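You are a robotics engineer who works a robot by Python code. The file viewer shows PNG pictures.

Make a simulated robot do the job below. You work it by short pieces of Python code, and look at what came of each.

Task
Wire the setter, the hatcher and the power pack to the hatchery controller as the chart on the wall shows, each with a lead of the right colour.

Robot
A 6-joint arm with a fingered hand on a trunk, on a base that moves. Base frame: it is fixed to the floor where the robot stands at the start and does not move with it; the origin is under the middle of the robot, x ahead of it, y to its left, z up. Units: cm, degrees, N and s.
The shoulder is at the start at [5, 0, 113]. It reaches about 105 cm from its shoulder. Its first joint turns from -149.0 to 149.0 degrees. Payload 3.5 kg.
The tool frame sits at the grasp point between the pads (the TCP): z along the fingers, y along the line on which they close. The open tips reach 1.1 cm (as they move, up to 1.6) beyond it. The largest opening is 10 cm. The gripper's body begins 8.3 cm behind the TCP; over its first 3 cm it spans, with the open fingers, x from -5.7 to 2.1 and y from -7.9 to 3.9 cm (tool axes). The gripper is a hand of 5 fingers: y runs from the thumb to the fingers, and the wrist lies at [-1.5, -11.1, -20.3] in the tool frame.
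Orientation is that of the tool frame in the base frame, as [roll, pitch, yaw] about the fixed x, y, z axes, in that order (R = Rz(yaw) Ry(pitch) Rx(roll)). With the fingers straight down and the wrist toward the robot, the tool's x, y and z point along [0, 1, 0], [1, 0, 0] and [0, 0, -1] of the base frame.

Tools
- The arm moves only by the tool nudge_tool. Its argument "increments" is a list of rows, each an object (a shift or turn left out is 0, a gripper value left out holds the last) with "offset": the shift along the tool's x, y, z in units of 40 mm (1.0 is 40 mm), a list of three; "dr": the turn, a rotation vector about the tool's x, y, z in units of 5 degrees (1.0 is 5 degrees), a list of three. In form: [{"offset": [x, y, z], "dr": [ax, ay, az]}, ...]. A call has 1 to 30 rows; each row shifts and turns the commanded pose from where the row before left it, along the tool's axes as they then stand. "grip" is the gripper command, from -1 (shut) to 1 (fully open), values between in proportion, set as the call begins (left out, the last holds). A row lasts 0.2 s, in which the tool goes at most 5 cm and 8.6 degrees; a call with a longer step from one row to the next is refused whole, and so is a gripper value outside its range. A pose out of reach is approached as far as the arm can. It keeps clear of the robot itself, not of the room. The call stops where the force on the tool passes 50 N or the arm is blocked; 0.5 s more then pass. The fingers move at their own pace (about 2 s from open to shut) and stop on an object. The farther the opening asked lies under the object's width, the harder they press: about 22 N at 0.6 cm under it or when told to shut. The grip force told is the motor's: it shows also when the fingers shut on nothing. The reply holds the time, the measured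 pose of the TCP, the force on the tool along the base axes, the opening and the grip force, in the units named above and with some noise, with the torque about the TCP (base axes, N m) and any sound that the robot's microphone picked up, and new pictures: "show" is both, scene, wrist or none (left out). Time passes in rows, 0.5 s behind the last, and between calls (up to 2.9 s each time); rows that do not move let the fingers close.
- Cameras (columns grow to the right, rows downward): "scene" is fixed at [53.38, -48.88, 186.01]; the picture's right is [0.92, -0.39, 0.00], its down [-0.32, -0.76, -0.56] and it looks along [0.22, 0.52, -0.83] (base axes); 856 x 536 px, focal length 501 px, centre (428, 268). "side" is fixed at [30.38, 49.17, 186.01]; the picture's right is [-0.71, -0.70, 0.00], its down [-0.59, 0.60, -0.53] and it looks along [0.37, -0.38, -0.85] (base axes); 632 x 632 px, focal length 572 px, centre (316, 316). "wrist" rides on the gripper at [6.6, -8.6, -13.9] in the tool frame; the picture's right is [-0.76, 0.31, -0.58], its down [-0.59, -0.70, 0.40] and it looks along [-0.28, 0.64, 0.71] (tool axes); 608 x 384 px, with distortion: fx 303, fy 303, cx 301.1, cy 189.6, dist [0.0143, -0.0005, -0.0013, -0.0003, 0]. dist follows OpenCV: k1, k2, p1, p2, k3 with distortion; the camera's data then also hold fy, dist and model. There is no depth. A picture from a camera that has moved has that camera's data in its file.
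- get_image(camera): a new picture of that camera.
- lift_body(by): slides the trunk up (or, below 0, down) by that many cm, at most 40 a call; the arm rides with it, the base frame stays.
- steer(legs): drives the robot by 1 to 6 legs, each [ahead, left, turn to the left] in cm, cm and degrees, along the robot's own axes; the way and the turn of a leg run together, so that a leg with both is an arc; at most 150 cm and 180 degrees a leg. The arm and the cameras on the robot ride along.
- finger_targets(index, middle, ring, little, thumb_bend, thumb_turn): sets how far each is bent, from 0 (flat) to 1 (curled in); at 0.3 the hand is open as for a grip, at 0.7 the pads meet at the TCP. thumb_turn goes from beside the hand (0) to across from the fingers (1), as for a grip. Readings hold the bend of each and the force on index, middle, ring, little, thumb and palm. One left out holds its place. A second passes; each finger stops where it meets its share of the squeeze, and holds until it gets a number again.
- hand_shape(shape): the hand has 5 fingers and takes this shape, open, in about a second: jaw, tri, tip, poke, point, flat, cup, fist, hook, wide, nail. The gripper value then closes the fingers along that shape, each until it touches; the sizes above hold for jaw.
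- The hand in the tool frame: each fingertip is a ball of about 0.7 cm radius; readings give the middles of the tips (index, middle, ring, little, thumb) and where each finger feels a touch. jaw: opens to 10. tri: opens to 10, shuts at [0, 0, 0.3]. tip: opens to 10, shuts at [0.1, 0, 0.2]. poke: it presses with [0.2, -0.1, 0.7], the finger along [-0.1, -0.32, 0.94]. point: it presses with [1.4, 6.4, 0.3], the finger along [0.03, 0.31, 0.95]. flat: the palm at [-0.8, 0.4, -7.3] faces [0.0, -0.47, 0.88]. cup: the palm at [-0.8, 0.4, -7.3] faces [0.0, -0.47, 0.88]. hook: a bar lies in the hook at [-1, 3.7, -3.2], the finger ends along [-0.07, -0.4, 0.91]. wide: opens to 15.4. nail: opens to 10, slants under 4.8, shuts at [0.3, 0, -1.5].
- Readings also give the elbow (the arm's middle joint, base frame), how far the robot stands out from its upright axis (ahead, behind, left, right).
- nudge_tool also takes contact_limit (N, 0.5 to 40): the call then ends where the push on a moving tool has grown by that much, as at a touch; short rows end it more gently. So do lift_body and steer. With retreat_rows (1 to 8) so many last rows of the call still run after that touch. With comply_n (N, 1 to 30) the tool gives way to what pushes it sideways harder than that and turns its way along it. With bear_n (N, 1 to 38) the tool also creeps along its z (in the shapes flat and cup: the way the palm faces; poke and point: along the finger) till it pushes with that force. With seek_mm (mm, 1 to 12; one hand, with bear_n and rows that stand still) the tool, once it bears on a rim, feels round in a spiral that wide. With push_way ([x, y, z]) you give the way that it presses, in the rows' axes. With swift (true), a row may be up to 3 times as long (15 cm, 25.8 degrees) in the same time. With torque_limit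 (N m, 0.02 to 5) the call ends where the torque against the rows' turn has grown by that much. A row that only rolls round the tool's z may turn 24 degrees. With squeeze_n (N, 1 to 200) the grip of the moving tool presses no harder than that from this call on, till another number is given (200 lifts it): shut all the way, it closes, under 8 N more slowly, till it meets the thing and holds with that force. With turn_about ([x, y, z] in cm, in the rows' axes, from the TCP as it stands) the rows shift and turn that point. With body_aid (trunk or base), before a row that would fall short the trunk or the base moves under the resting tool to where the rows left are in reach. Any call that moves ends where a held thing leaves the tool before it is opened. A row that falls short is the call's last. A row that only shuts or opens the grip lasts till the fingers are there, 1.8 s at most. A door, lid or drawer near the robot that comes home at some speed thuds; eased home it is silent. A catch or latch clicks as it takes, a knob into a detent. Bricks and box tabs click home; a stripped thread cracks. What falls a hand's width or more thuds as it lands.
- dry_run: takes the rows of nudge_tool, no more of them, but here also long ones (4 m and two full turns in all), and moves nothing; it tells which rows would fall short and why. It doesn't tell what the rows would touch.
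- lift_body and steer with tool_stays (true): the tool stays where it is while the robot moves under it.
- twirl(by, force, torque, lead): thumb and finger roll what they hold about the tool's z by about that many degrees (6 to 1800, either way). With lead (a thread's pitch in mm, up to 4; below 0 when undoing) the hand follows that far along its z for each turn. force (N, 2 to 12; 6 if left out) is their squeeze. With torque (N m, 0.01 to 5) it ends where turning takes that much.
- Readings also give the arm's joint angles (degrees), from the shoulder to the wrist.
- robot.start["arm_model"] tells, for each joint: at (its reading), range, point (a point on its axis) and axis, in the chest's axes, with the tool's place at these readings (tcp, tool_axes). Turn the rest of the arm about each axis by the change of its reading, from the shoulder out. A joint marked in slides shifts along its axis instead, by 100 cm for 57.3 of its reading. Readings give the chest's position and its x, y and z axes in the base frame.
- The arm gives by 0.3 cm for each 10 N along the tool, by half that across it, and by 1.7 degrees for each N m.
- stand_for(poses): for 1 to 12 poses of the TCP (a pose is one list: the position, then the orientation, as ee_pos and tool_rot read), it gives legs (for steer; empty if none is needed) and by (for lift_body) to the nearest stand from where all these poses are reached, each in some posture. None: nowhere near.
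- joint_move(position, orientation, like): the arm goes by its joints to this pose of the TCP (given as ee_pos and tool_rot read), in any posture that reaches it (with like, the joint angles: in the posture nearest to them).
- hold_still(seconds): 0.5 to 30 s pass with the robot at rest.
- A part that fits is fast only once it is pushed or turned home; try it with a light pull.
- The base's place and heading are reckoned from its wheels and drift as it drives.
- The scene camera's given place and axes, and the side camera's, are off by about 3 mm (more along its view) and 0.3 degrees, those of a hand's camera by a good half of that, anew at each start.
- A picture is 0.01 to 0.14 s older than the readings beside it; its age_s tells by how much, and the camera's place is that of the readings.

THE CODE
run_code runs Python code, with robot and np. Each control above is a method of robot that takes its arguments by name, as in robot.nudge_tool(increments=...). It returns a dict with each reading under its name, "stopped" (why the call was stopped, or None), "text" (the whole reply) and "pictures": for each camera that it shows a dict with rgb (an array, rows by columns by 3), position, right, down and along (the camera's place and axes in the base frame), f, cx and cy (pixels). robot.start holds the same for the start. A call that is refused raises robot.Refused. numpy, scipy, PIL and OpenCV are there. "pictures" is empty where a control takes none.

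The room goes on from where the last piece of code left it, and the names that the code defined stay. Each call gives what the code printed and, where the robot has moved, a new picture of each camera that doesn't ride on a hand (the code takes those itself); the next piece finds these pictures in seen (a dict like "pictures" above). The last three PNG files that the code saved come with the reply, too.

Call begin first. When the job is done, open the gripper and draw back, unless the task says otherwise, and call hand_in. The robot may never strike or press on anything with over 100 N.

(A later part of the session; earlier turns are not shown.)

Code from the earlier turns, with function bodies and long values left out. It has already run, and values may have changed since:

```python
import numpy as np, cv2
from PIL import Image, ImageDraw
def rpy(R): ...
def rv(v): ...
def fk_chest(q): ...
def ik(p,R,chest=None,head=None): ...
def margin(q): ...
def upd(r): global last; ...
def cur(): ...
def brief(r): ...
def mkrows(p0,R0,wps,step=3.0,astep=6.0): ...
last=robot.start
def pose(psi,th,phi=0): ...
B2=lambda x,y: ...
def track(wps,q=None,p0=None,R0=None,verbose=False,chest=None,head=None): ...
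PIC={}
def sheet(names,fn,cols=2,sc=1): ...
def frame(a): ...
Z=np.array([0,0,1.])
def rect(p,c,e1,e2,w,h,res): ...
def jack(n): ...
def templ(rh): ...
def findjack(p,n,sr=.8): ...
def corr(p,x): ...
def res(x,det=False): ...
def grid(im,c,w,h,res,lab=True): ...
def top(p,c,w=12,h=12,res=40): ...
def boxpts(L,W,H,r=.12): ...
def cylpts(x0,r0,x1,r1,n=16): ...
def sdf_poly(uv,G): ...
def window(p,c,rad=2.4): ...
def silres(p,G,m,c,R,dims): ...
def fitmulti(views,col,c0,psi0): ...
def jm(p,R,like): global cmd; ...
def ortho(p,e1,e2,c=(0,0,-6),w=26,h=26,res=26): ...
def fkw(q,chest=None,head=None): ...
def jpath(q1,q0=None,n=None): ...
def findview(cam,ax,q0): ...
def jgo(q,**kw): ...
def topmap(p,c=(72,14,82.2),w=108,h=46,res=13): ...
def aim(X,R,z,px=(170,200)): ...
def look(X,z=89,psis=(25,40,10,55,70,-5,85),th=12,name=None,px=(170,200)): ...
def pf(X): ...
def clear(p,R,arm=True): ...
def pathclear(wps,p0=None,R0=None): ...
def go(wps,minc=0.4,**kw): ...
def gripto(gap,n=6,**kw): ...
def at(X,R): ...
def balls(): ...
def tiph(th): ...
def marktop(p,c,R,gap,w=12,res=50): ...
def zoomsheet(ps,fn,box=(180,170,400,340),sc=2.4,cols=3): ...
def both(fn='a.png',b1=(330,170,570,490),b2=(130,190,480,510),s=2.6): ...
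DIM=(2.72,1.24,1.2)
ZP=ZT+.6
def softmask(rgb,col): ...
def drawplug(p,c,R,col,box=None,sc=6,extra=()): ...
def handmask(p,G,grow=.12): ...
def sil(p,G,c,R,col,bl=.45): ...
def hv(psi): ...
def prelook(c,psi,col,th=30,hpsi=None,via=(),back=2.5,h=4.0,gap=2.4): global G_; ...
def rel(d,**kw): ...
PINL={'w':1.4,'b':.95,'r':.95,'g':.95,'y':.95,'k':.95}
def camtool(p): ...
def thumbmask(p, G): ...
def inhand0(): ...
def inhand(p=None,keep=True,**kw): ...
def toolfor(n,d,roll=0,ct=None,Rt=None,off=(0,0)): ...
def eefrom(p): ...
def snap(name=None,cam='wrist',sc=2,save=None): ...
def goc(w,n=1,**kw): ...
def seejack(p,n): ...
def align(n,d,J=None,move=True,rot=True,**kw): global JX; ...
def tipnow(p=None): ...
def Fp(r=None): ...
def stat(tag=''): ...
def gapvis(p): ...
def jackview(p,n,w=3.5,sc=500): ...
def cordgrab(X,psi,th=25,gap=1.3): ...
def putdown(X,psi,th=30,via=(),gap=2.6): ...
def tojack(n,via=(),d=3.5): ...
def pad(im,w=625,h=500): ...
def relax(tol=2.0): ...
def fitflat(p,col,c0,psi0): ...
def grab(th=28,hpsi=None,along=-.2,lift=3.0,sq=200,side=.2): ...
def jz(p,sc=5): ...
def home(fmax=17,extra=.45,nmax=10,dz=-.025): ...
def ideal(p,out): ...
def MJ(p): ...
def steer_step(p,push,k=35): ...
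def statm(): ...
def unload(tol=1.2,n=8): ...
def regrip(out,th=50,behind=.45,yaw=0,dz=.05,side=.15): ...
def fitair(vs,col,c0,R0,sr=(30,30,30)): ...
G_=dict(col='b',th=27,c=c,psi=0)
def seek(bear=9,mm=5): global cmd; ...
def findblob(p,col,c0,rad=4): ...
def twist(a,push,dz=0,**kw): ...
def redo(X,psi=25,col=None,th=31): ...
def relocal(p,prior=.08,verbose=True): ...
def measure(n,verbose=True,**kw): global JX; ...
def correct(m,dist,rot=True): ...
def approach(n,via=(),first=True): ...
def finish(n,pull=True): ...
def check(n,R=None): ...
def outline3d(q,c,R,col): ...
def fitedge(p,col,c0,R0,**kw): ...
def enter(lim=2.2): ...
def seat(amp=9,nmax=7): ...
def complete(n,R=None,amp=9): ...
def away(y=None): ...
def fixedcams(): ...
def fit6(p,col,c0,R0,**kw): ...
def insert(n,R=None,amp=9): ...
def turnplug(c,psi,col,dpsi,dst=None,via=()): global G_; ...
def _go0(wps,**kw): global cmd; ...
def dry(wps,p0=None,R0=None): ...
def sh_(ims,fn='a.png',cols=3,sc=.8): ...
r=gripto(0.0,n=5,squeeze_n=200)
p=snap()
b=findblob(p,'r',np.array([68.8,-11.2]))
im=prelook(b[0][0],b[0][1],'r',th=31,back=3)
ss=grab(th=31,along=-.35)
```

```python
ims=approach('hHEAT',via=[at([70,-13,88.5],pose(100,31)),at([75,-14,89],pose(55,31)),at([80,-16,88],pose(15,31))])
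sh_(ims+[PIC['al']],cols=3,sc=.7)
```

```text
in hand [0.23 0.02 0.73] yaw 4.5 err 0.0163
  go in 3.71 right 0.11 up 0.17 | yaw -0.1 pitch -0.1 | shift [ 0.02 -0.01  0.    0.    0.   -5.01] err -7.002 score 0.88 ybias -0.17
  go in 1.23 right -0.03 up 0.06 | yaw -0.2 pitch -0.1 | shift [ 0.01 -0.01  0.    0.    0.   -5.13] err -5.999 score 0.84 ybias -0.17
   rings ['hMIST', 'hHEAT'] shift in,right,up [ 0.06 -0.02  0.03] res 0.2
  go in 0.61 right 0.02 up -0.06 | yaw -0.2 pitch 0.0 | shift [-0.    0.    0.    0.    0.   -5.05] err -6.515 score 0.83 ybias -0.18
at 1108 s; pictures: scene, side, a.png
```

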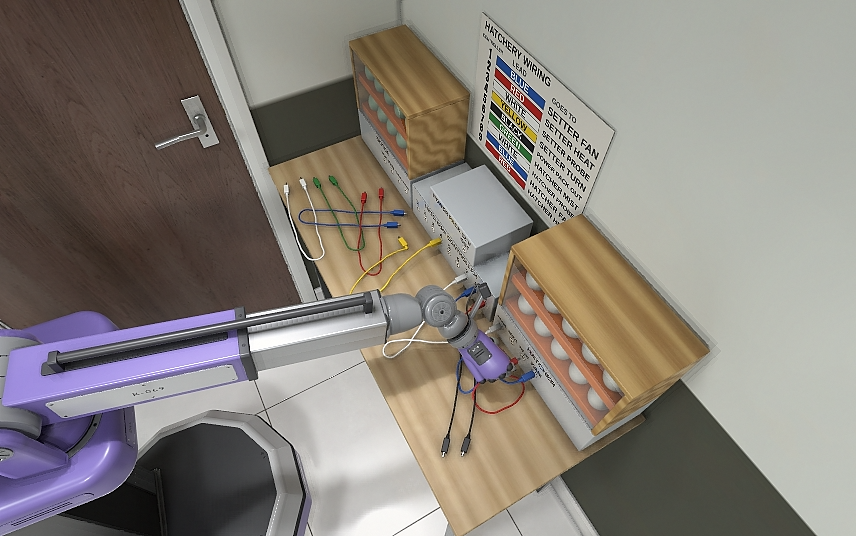

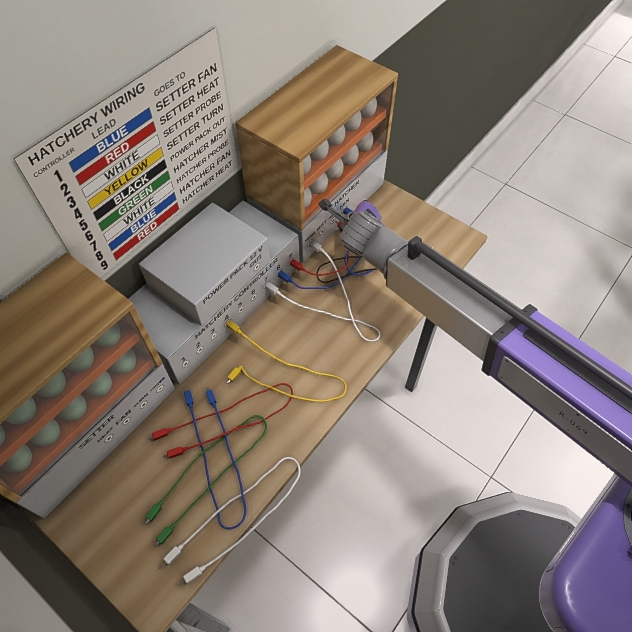

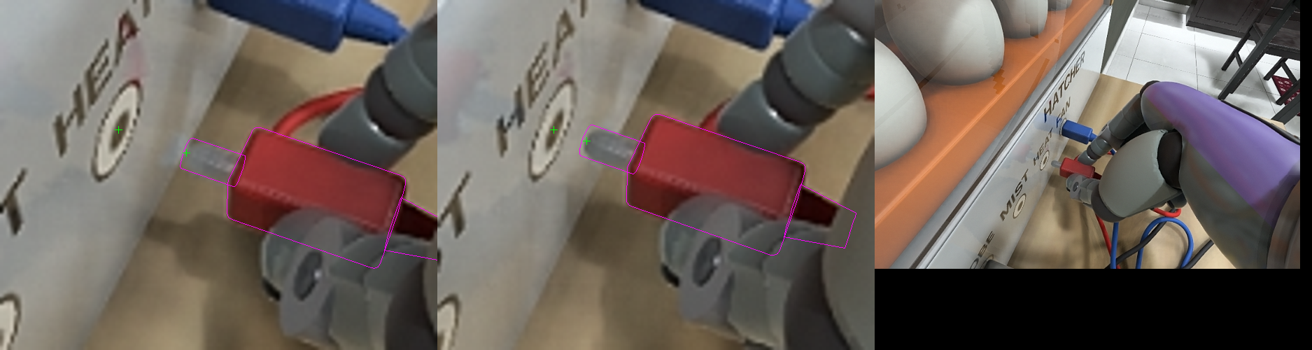

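```python
ims,ok=insert('hHEAT');print(ok);sh_(ims,cols=3,sc=.7)
```

```text
[stop] stopped in row 12: the force on the tool changed by as much as was ask [0.2, 0.9, -0.2]
 tip in,right,up [ 0.31 -0.15  0.13] F [-1.05 -0.05 -0.23] ff 8.9 9.5 gap 0.76
 tip in,right,up [ 0.27 -0.14  0.2 ] F [-2.33  0.61 -0.16] ff 19.7 20.0 gap 0.64
 tip in,right,up [ 0.42 -0.21  0.23] F [-4.61 -0.3   0.3 ] ff 21.8 22.6 gap 0.61
after entry shift [-0.07 -0.03  0.    0.    0.    3.18]
 tip in,right,up [ 0.87 -0.15  0.22] F [-9.05 -0.14  1.03] ff 21.3 21.9 gap 0.56
 tip in,right,up [ 1.02 -0.2   0.15] F [-7.63 -1.92  1.33] ff 20.7 22.6 gap 0.56
 tip in,right,up [ 1.22 -0.28  0.14] F [-9.39 -0.47  1.21] ff 22.1 22.8 gap 0.6
 tip in,right,up [ 1.43 -0.18  0.32] F [-13.43  -2.18   1.66] ff 21.0 23.1 gap 0.6
unloaded [ 0.74 -0.48  0.4 ]
pull tip in,right,up [ 1.05 -0.21  0.27] F [ 1.11  0.8  -0.66] ff 21.9 21.1 gap 0.54
again tip in,right,up [ 1.3  -0.15  0.24] F [-2.5   0.01 -0.35] ff 21.6 21.1 gap 0.64
unloaded [-0.94 -0.36 -0.15]
True
at 1145 s; pictures: scene, side, a.png
```

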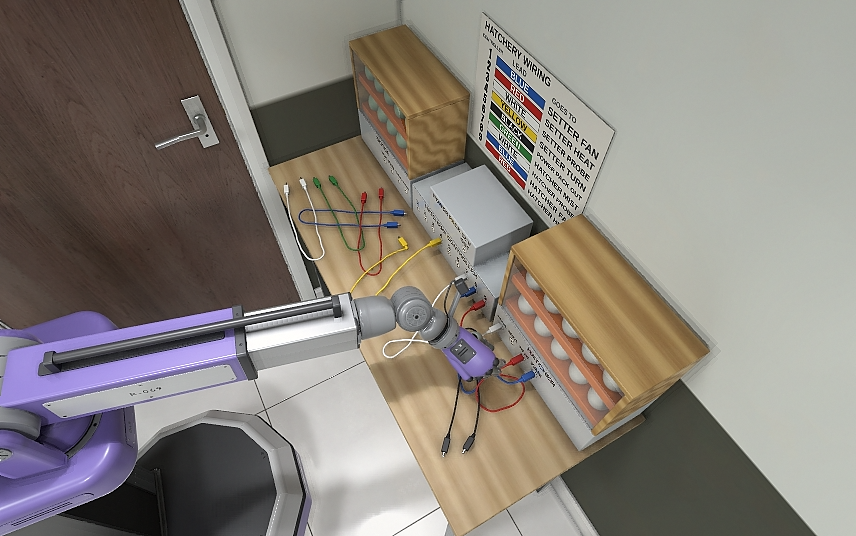

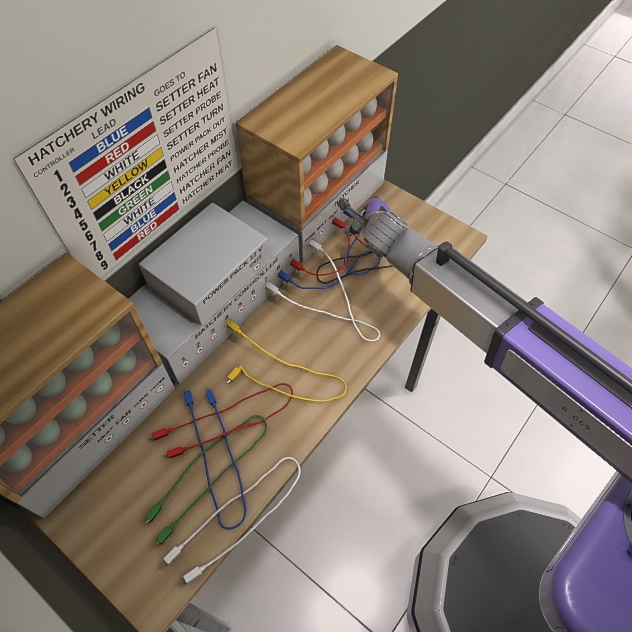

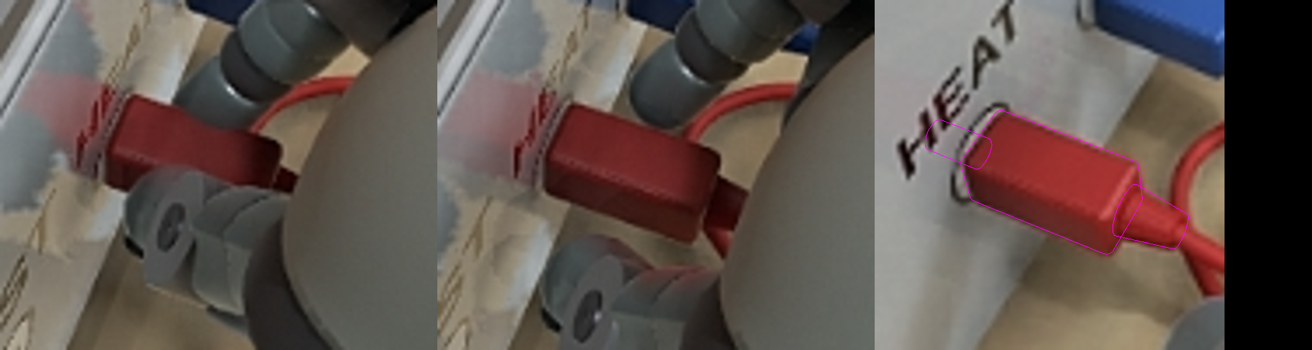

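```python
rel([-4,0,3],step=1.5)
p=look([74,-17,82.3],z=95,name='kb');Image.fromarray(top(p,(76,-14,82.6),w=40,h=28,res=30)).save('a.png')
Image.fromarray(p['rgb']).resize((1216,768),Image.LANCZOS).save('b.png')
print(findblob(p,'k',np.array([68,-27]),rad=7))
```

```text
[(array([ 71.65, -26.77,  82.68]), np.float64(37.01116277417131)), (array([ 67.3 , -25.32,  82.68]), np.float64(53.72920468894338))]
at 1149 s; pictures: scene, side, a.png, b.png
```

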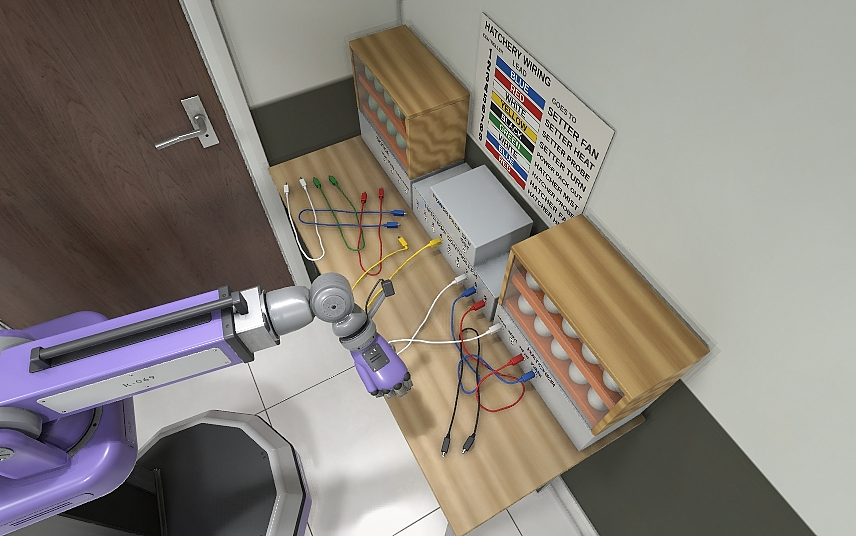

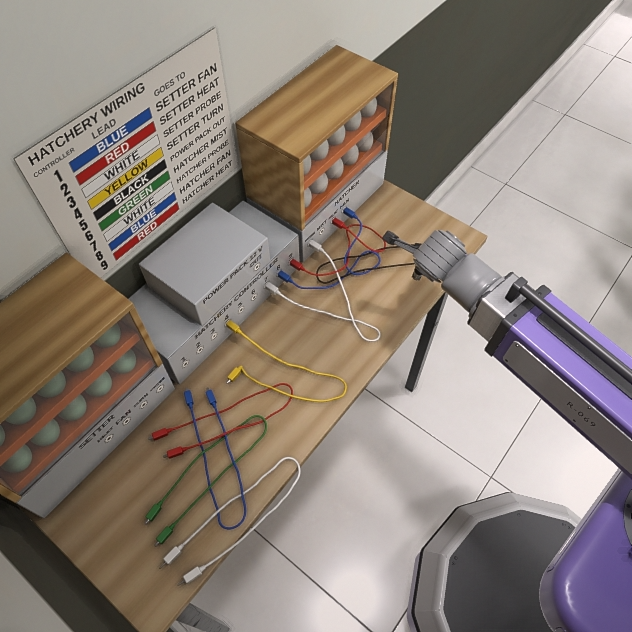

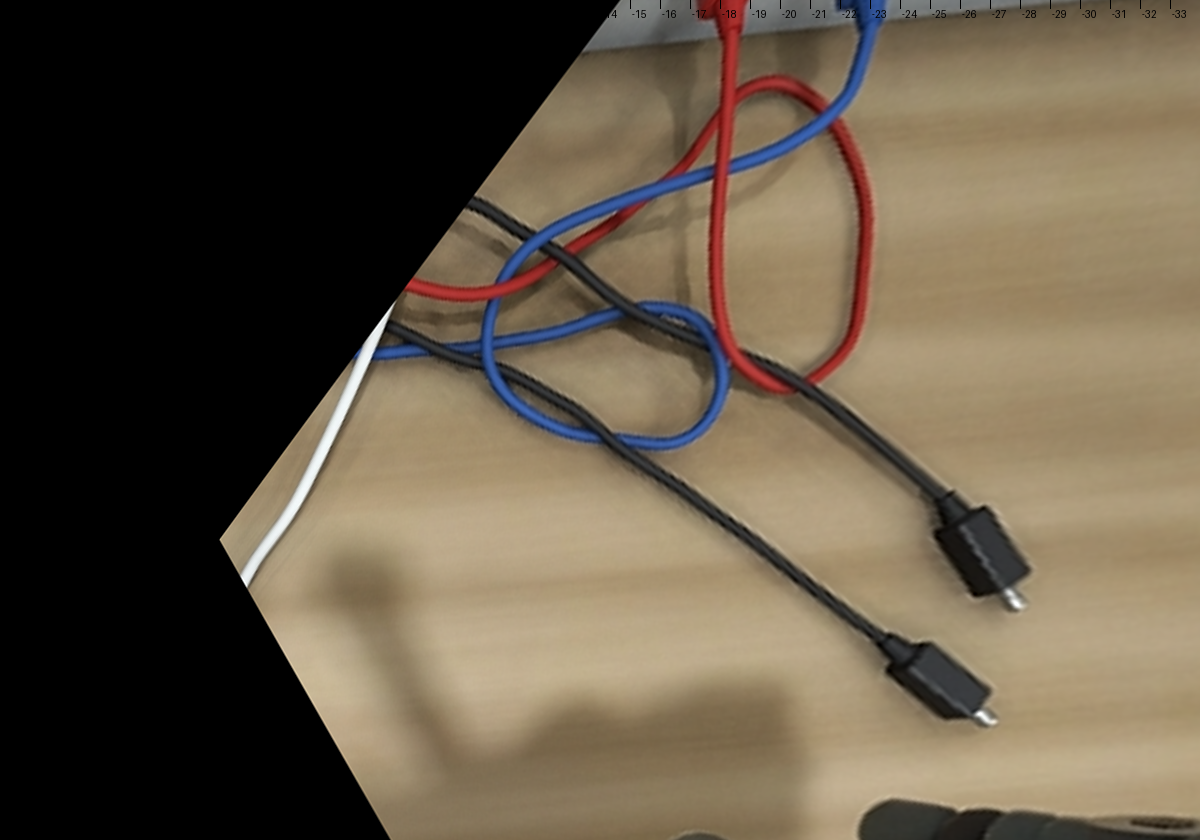

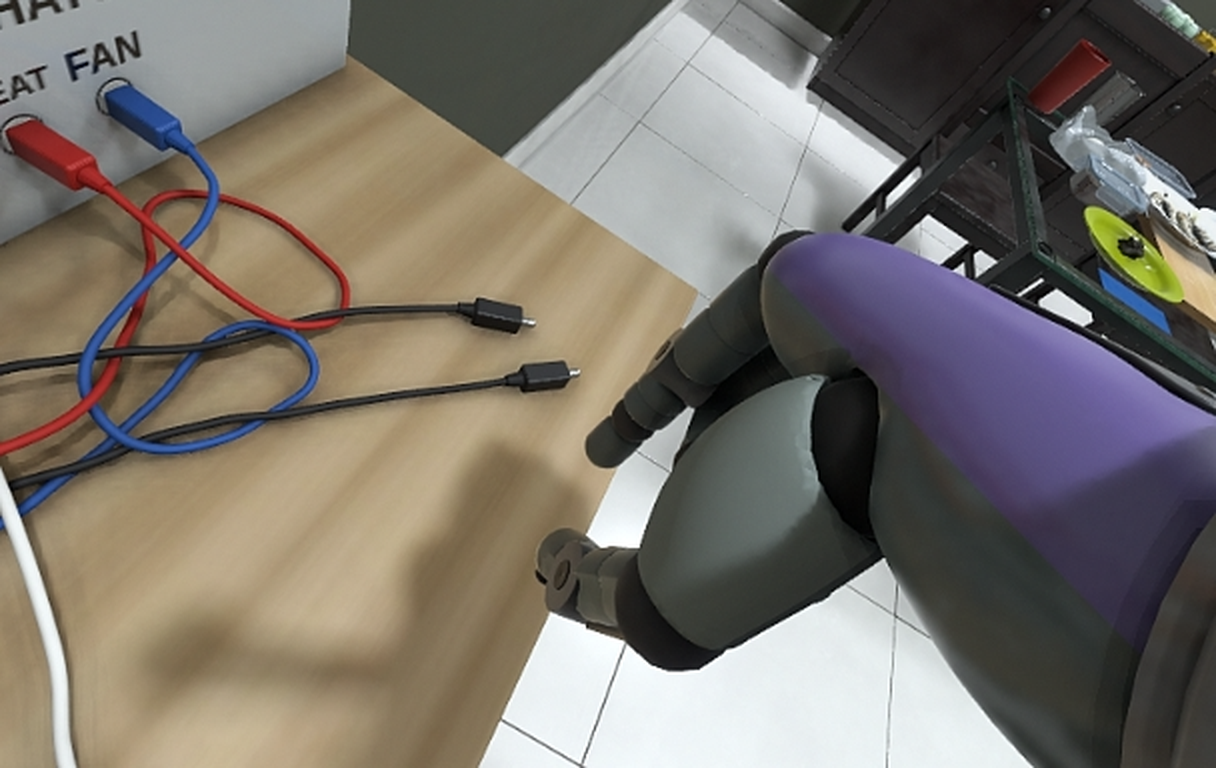

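```python
c=np.array([67.3,-25.3,ZP]);h=54
w=[at(c-hv(h)*3.5+Z*4,pose(h,2)),at(c,pose(h,2)),at([66,-22,86],pose(40,2)),at([64,-12,88],pose(5,2)),at([67,0,89],pose(-25,2)),at([73,9,85],pose(-37,2)),at([73,9,83],pose(-37,2)),at([73,9,87],pose(-37,2))]
for i in range(1,len(w)+1): t=track(w[:i]);print(i,t[0],t[1],np.round(t[2],0))
print(pathclear(w),dry(w).split('\n')[0])
print(PINL,DIM)
```

```text
1 4.6 6.8 [ 25.  84.   0.   4.  -7. -48.  14.]
2 4.6 6.8 [ 22.  80.   0.   5. -10. -44.  20.]
3 4.6 6.8 [ 16.  83.   0.   4. -23. -53.  44.]
4 4.6 6.8 [  1.  86.   0.   5. -37. -81.  89.]
5 4.6 6.8 [ -10.   87.    0.   10.  -32. -106.  121.]
6 3.0 6.8 [ -15.   84.    0.   16.  -25. -112.  139.]
7 3.0 6.8 [ -15.   83.    0.   16.  -25. -111.  139.]
8 1.6 6.8 [ -15.   86.    0.   16.  -25. -113.  138.]
(0.49, 'pp', 17) every row is in reach
{'w': 1.4, 'b': 0.95, 'r': 0.95, 'g': 0.95, 'y': 0.95, 'k': 0.95} (2.72, 1.24, 1.2)
at 1149 s; pictures: scene, side
```

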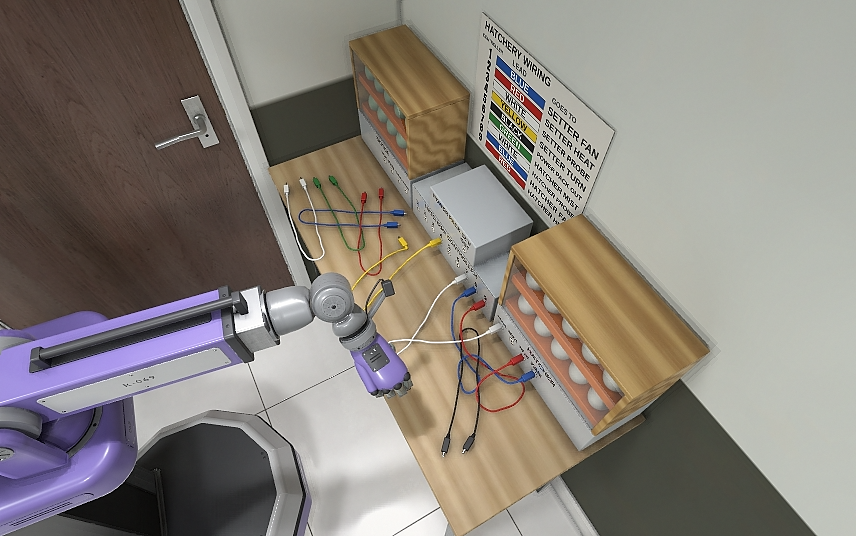

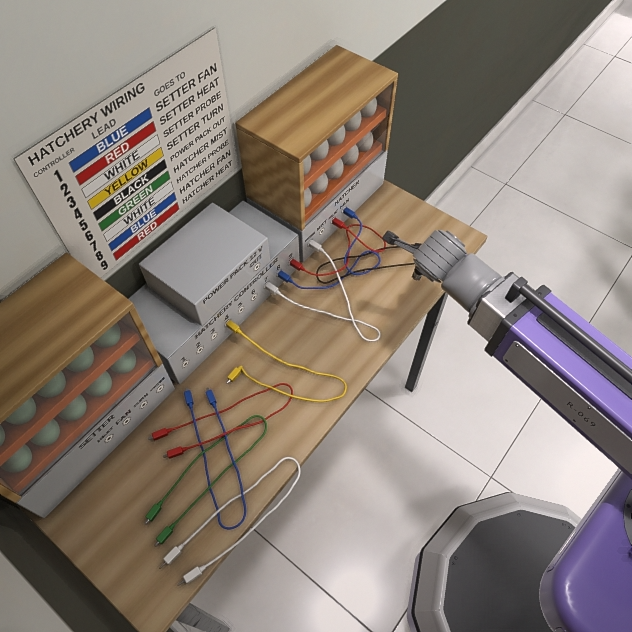

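```python
def frontlook(c,psi,col,via=(),th=2):
    global G_
    h=(psi-180+180)%360-180;R=pose(h,th);c=np.array([c[0],c[1],ZP])
    go(list(via)+[at(c-hv(h)*3.5+Z*4,R)],quiet=True,grip=2.4/5-1);upd(robot.hold_still(seconds=.6));p=snap('pre')
    c,ps,e=fitflat(p,col,c,psi);print('plug',c,ps,e);G_=dict(c=c,psi=ps,col=col,h=h+ps-psi)
    return drawplug(p,c,rv([0,0,ps]),col)
im=frontlook([67.3,-25.3],-126,'k')
M=(softmask(PIC['pre']['rgb'],'k')*255).astype(np.uint8)
sh_([im,PIC['pre'],np.dstack([M]*3)],cols=3,sc=.7)
```

```text
plug [ 67.3  -25.46  82.68] -128.56418384990798 0.04021934998521889
at 1152 s; pictures: scene, side, a.png
```

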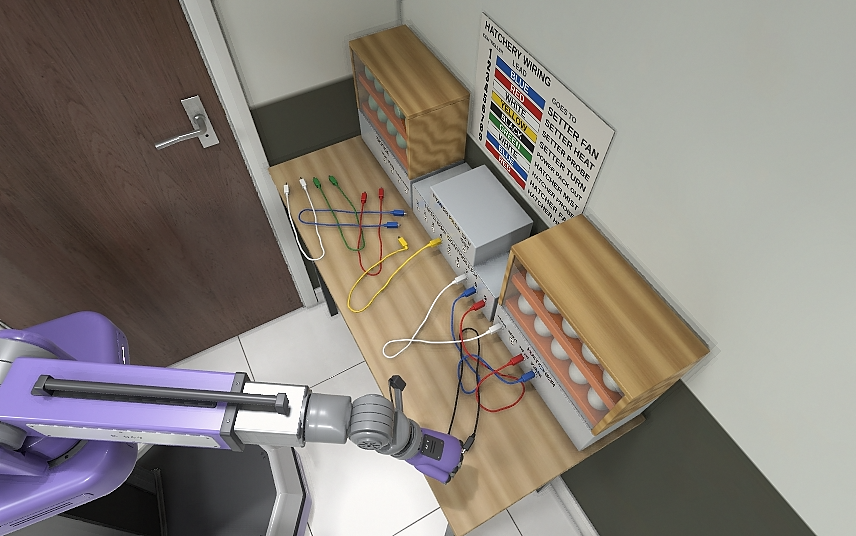

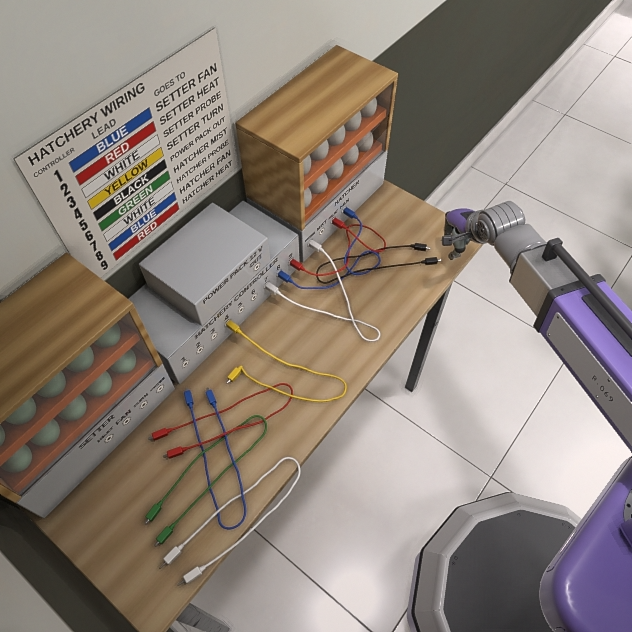

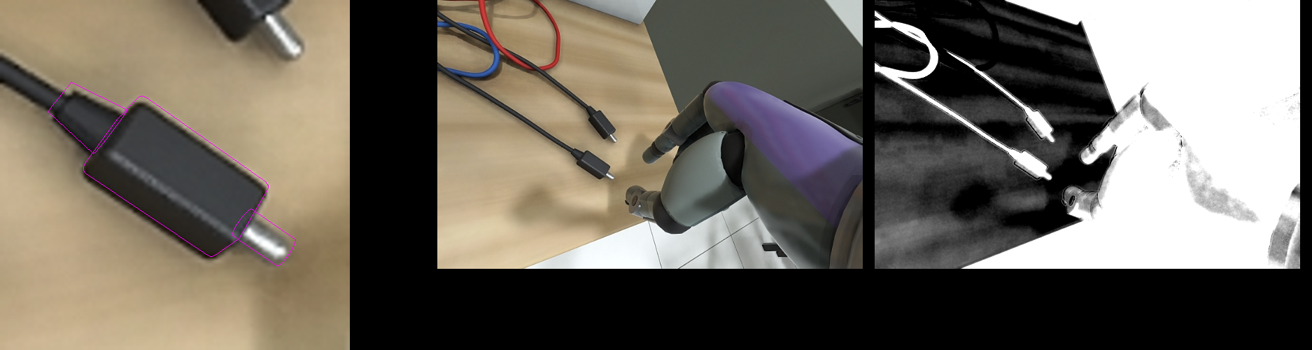

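```python
ss=grab(th=2,hpsi=G_['h'],along=0,lift=2)
r=go([at([65.5,-22,86.5],pose(40,2)),at([63,-12,88],pose(5,2)),at([65,-1,89],pose(-22,2)),at([70.5,7.5,86],pose(-35,2))],step=1.2,astep=4,quiet=True,contact_limit=3)
upd(robot.hold_still(seconds=.5));print(last['mean force'],r['stopped']);p=snap(save='a.png');both('b.png')
```

```text
down [82.84 82.96] [0.0, 0.0, 0.0, 0.0, 2.6, 0.0] [-0.33, -0.41, 2.57] [None, None, None, None, [0.35, -2.08, 1.17]]
t 1162.1 pos [67.37, -25.43, 83.25] rot [-179.9, -1.9, 51.7] F [0.3, -0.3, 1.0] gap 0.57 gf 21.6 ff [21.5, 0.1, 0.0, 0.0, 23.2, 0.0] q [21.3, 80.4, 0.0, 5.0, -12.2, -44.9, 23.5]   
lifted 0.54 21.7 [0.11, 1.1, 0.28] [0.01, -1.0, 0.29]
[0.08, -0.49, -0.21] None
at 1181 s; pictures: scene, side, a.png, b.png
```

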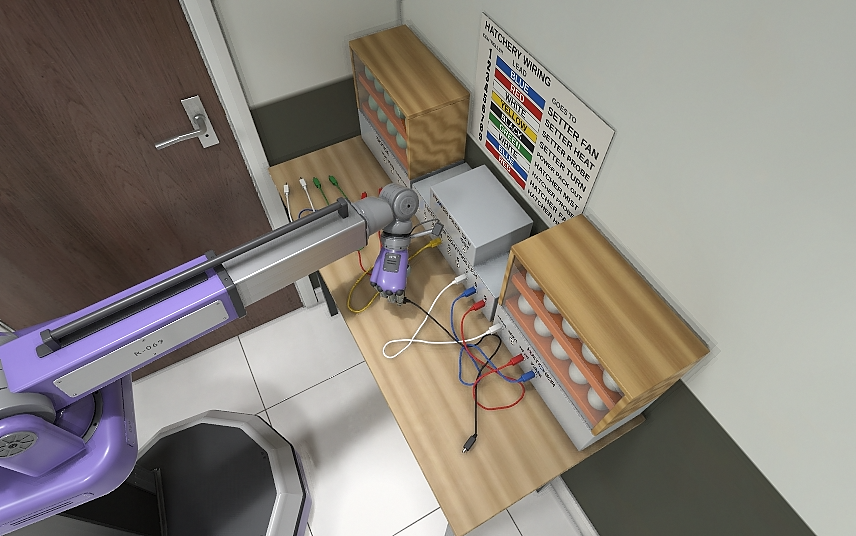

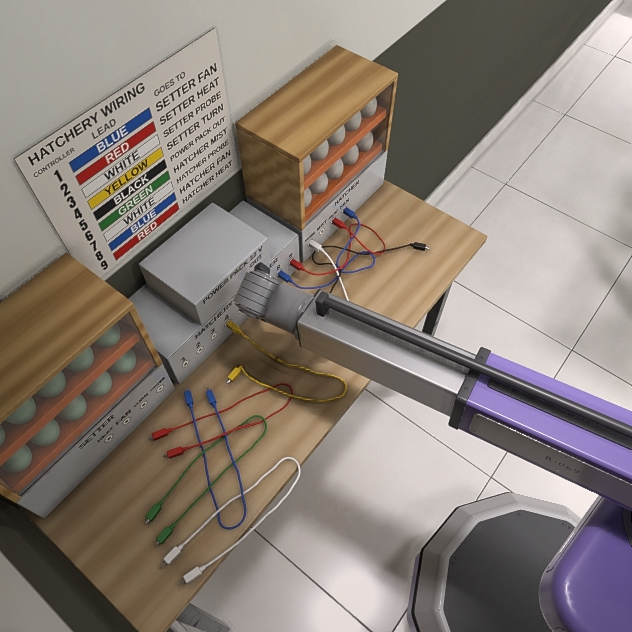

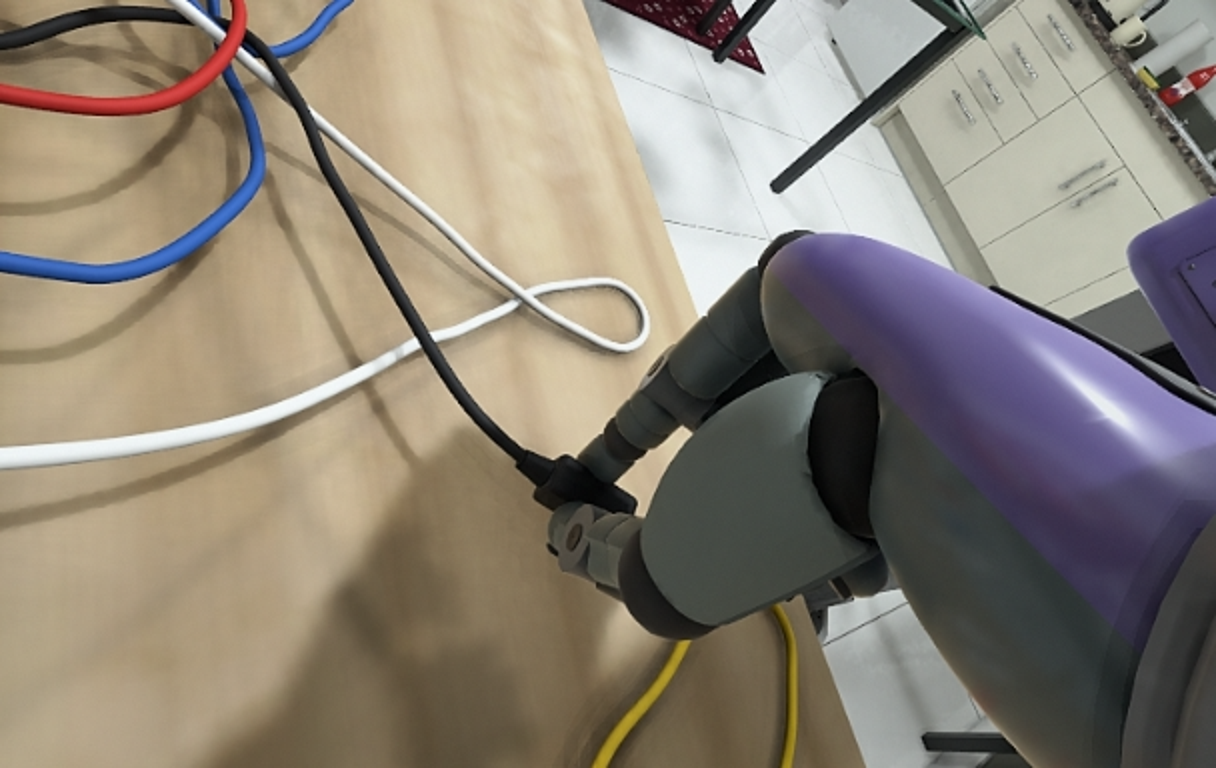

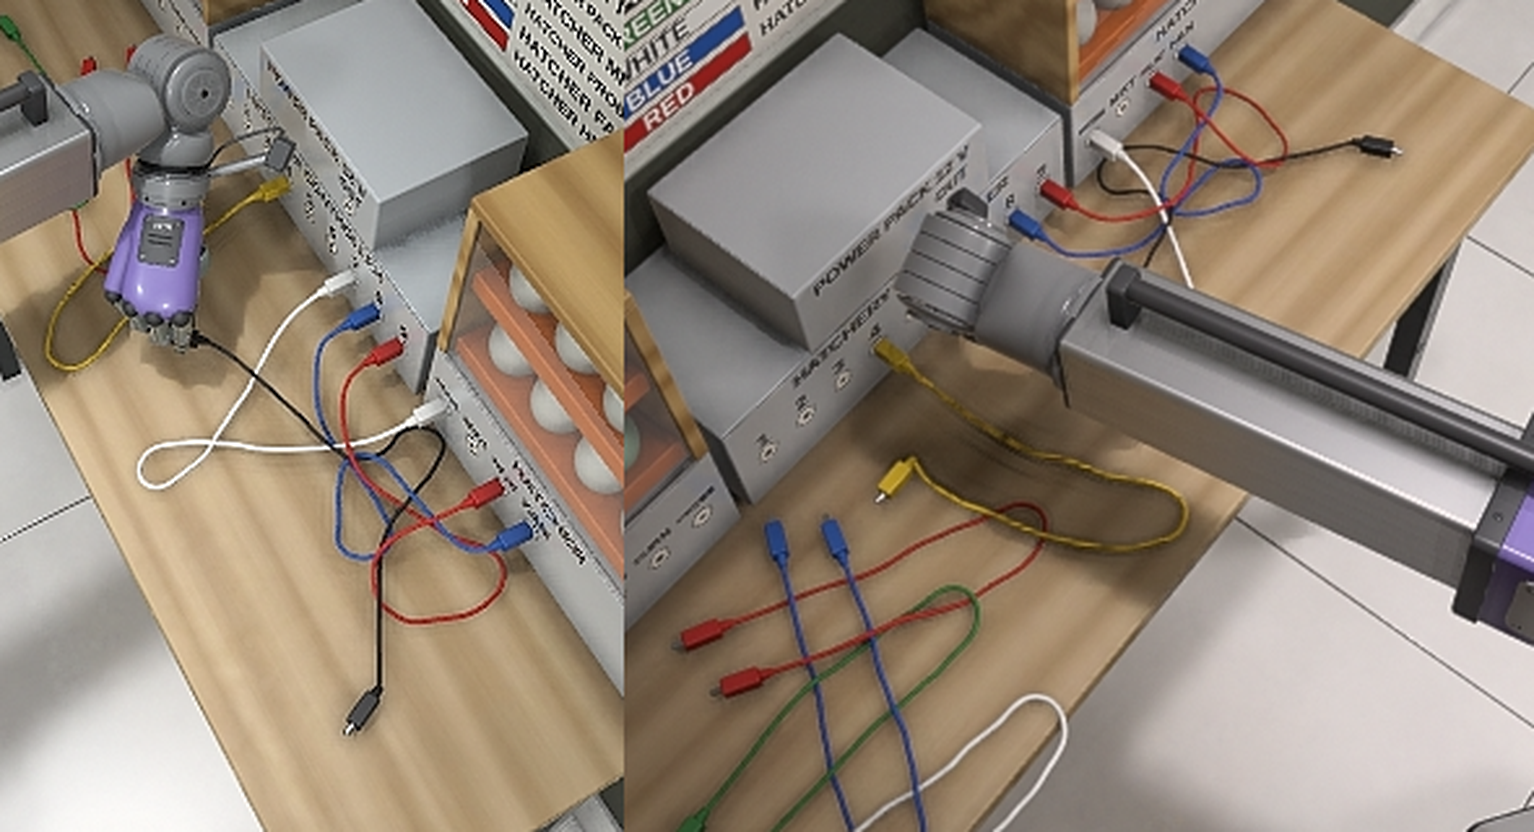

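```python
putdown([70.5,7.5],-35,2,gap=2.8)
go([at([70,5,89],pose(0,12)),at([71,2,89],pose(60,20))],quiet=True);upd(robot.hold_still(seconds=.5));p=snap(save='b.png')
b=findblob(p,'k',np.array([70.5,7.5]));print(b)
```

```text
down [83.04 82.83] False
[(array([70.48,  6.44, 82.68]), np.float64(107.70693050726332))]
at 1193 s; pictures: scene, side, b.png
```

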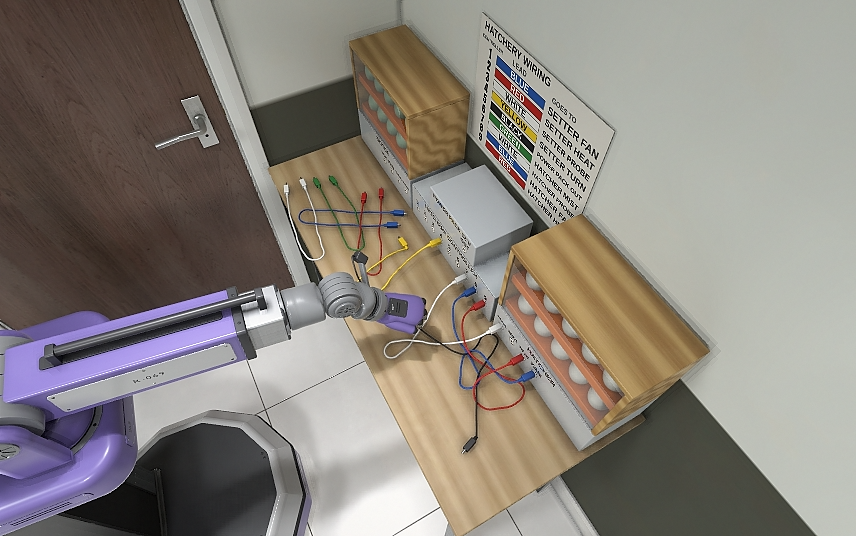

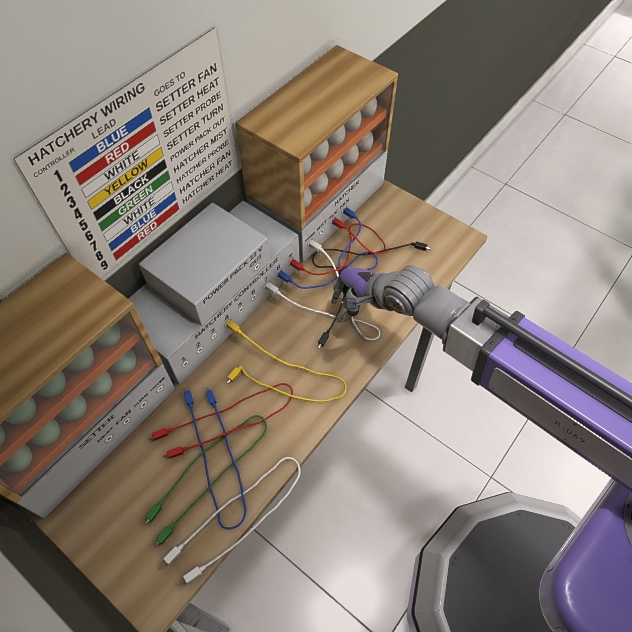

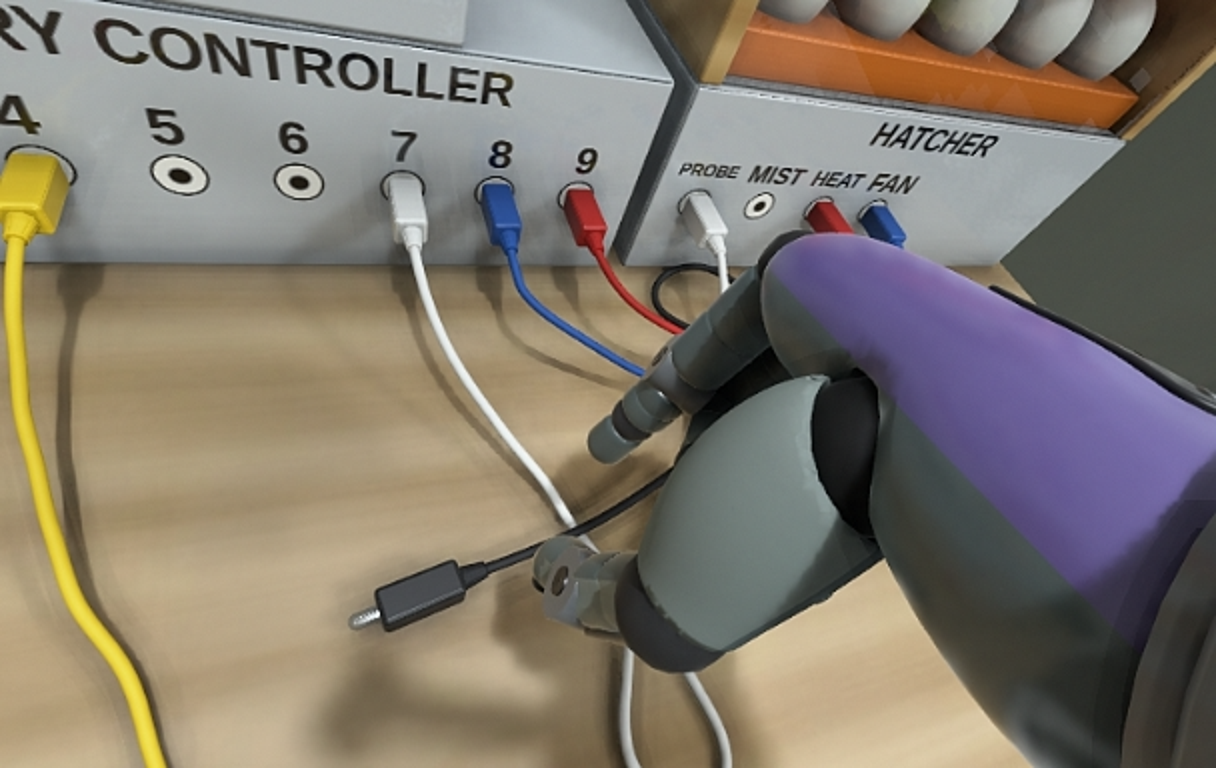

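```python
im=prelook([70.48,6.44],108,'k',th=31,back=3)
ss=grab(th=31,along=-.35)
sh_([im,ss[1],ss[2]],cols=3,sc=.7)
```

```text
plug [70.69  6.22 82.68] 108.2 err 0.0562 gap 2.25 [0.07, 1.88, 0.33] [-0.04, -1.98, 0.35]
down [83.06 83.12] [0.0, 0.0, 0.0, 0.1, 5.4, 0.0] [-0.07, -0.5, 5.33] [None, None, None, None, [-0.52, -2.01, 1.21]]
t 1206.3 pos [70.61, 5.65, 83.25] rot [179.9, -31.0, 108.5] F [-1.0, -0.4, 1.9] gap 0.55 gf 21.9 ff [21.8, 0.0, 0.0, 0.1, 23.9, 0.0] q [8.8, 77.5, 0.0, 7.3, 47.3, -60.7, -34.6]   
lifted 0.45 10.0 [0.15, 1.08, 0.27] [0.16, -1.17, 0.4]
at 1208 s; pictures: scene, side, a.png
```

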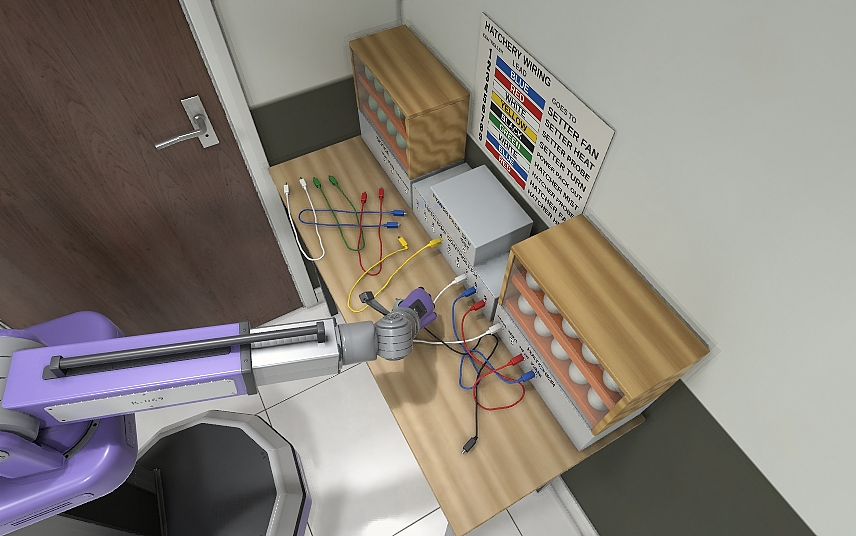

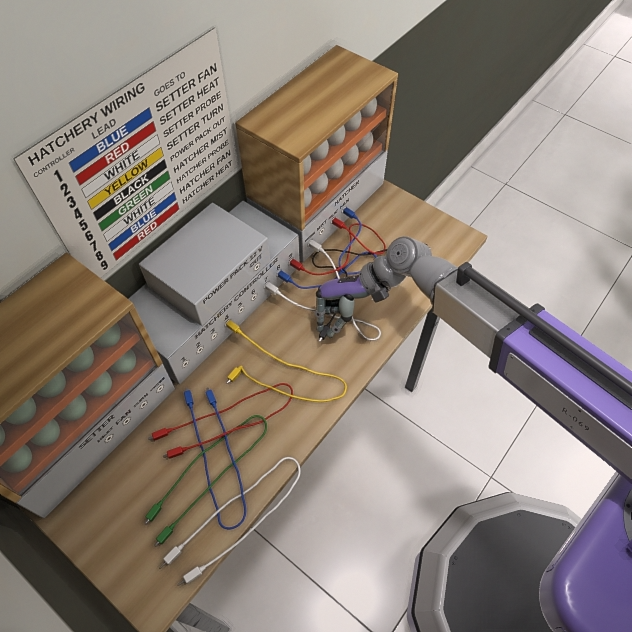

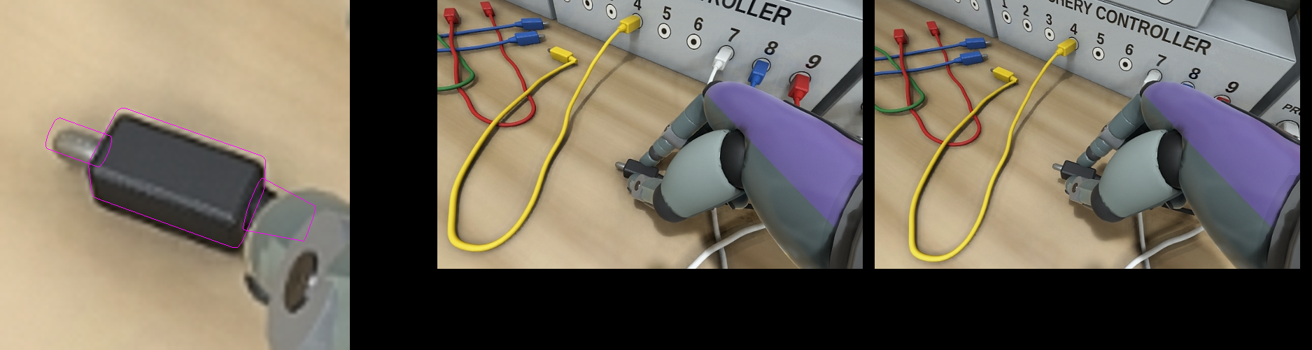

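```python
_sm0=softmask
def softmask(rgb,col):
    if col=='k':
        l=rgb.astype(float).mean(2);w=np.percentile(l[150:300,120:300],70)
        return np.clip((.80*w-l)/(.40*w),0,1)
    return _sm0(rgb,col)
c,ps,e=fitflat(PIC['pre'],'k',G_['c'],G_['psi']);print(c,ps,e)
i1=drawplug(PIC['pre'],c,rv([0,0,ps]),'k');G_.update(c=c,psi=ps)
inhand0();i2=drawplug(camtool(PIC['g2']),G_['ct'],G_['Rt'],'k')
p=snap();c1,R1,x,err=fitedge(p,'k',G_['ct'],G_['Rt']);print(x,err);i3=drawplug(camtool(p),c1,R1,'k')
sh_([i1,i2,i3],cols=3,sc=.7)
```

```text
[70.59  6.11 82.68] 107.85349298571592 0.026653230327341838
in hand [0.14 0.34 0.69] yaw 29.1 err 0.0737
[ -0.02   0.04   0.     0.     0.   -12.95] -5.562156233591396
at 1208 s; pictures: a.png
```

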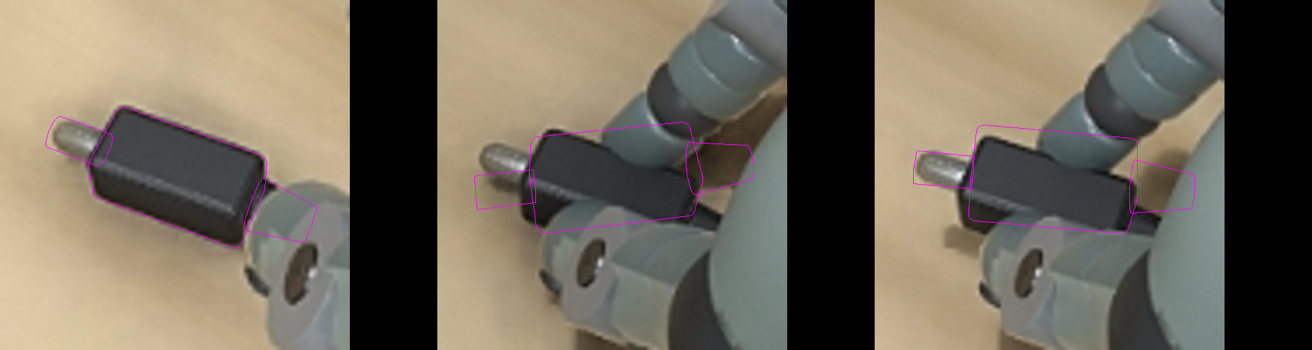

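```python
_ih0=inhand0
def inhand0():
    if G_['col'] not in 'kw': return _ih0()
    p=PIC['g2'];e,R=p['ee'];ct=R.T@(G_['c']-e);ct[1]=0.;Rt=R.T@rv([0,0,G_['psi']])
    c1,R1,x,err=fitedge(p,G_['col'],ct,Rt);G_['ct'],G_['Rt']=c1,R1;print('in hand',c1,x,err)
inhand0();i2=drawplug(camtool(PIC['g2']),G_['ct'],G_['Rt'],'k')
c1,R1,x,err=fitedge(p,'k',G_['ct'],G_['Rt']);print(x,err);i3=drawplug(camtool(p),c1,R1,'k')
sh_([i1,i2,i3],cols=3,sc=.7)
```

```text
in hand [ 0.13 -0.05  0.68] [0.1  0.05 0.   0.   0.   0.28] -7.326897018122651
[-0.06  0.1   0.    0.    0.    1.62] -8.953454939863773
at 1208 s; pictures: a.png
```

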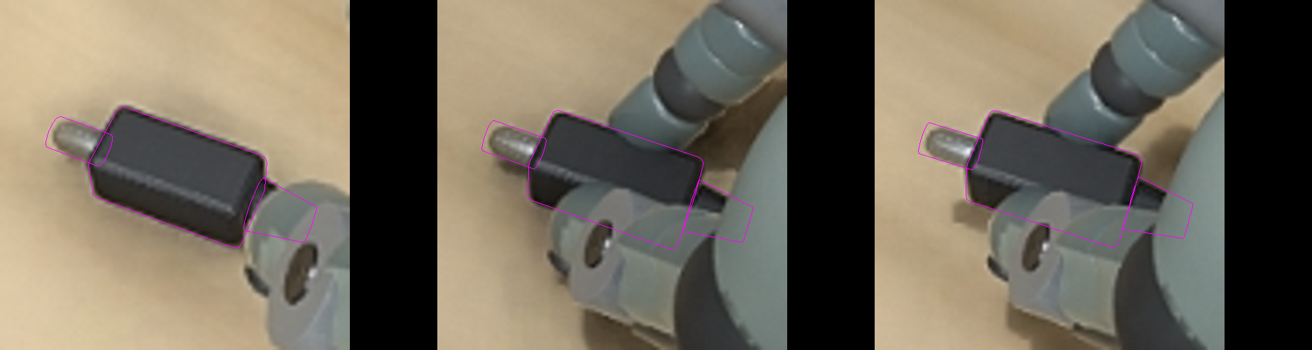

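```python
ims=approach('c5',via=[at([73,11,87.5],pose(80,31)),at([76,16,87.5],pose(35,31))])
print(last['mean force']);sh_(ims+[PIC['al']],cols=3,sc=.7);both('b.png')
```

```text
in hand [ 0.13 -0.05  0.68] [0.1  0.05 0.   0.   0.   0.28] -7.326897018122651
  go in 3.62 right 0.11 up -0.11 | yaw 3.0 pitch 0.1 | shift [-0.01 -0.03  0.    0.    0.    2.98] err -8.281 score 0.91 ybias -0.17
  go in 1.32 right -0.02 up 0.05 | yaw 1.0 pitch 0.1 | shift [-0.01 -0.03  0.    0.    0.    4.13] err -7.534 score 0.85 ybias -0.19
   rings ['c5', 'c6', 'OUT'] shift in,right,up [-0.09  0.15 -0.02] res 0.4
  go in 0.52 right 0.04 up 0.01 | yaw 0.8 pitch -0.0 | shift [-0.02 -0.02  0.    0.    0.    4.77] err -8.678 score 0.78 ybias -0.20
[0.2, -0.89, -0.06]
at 1221 s; pictures: scene, side, a.png, b.png
```

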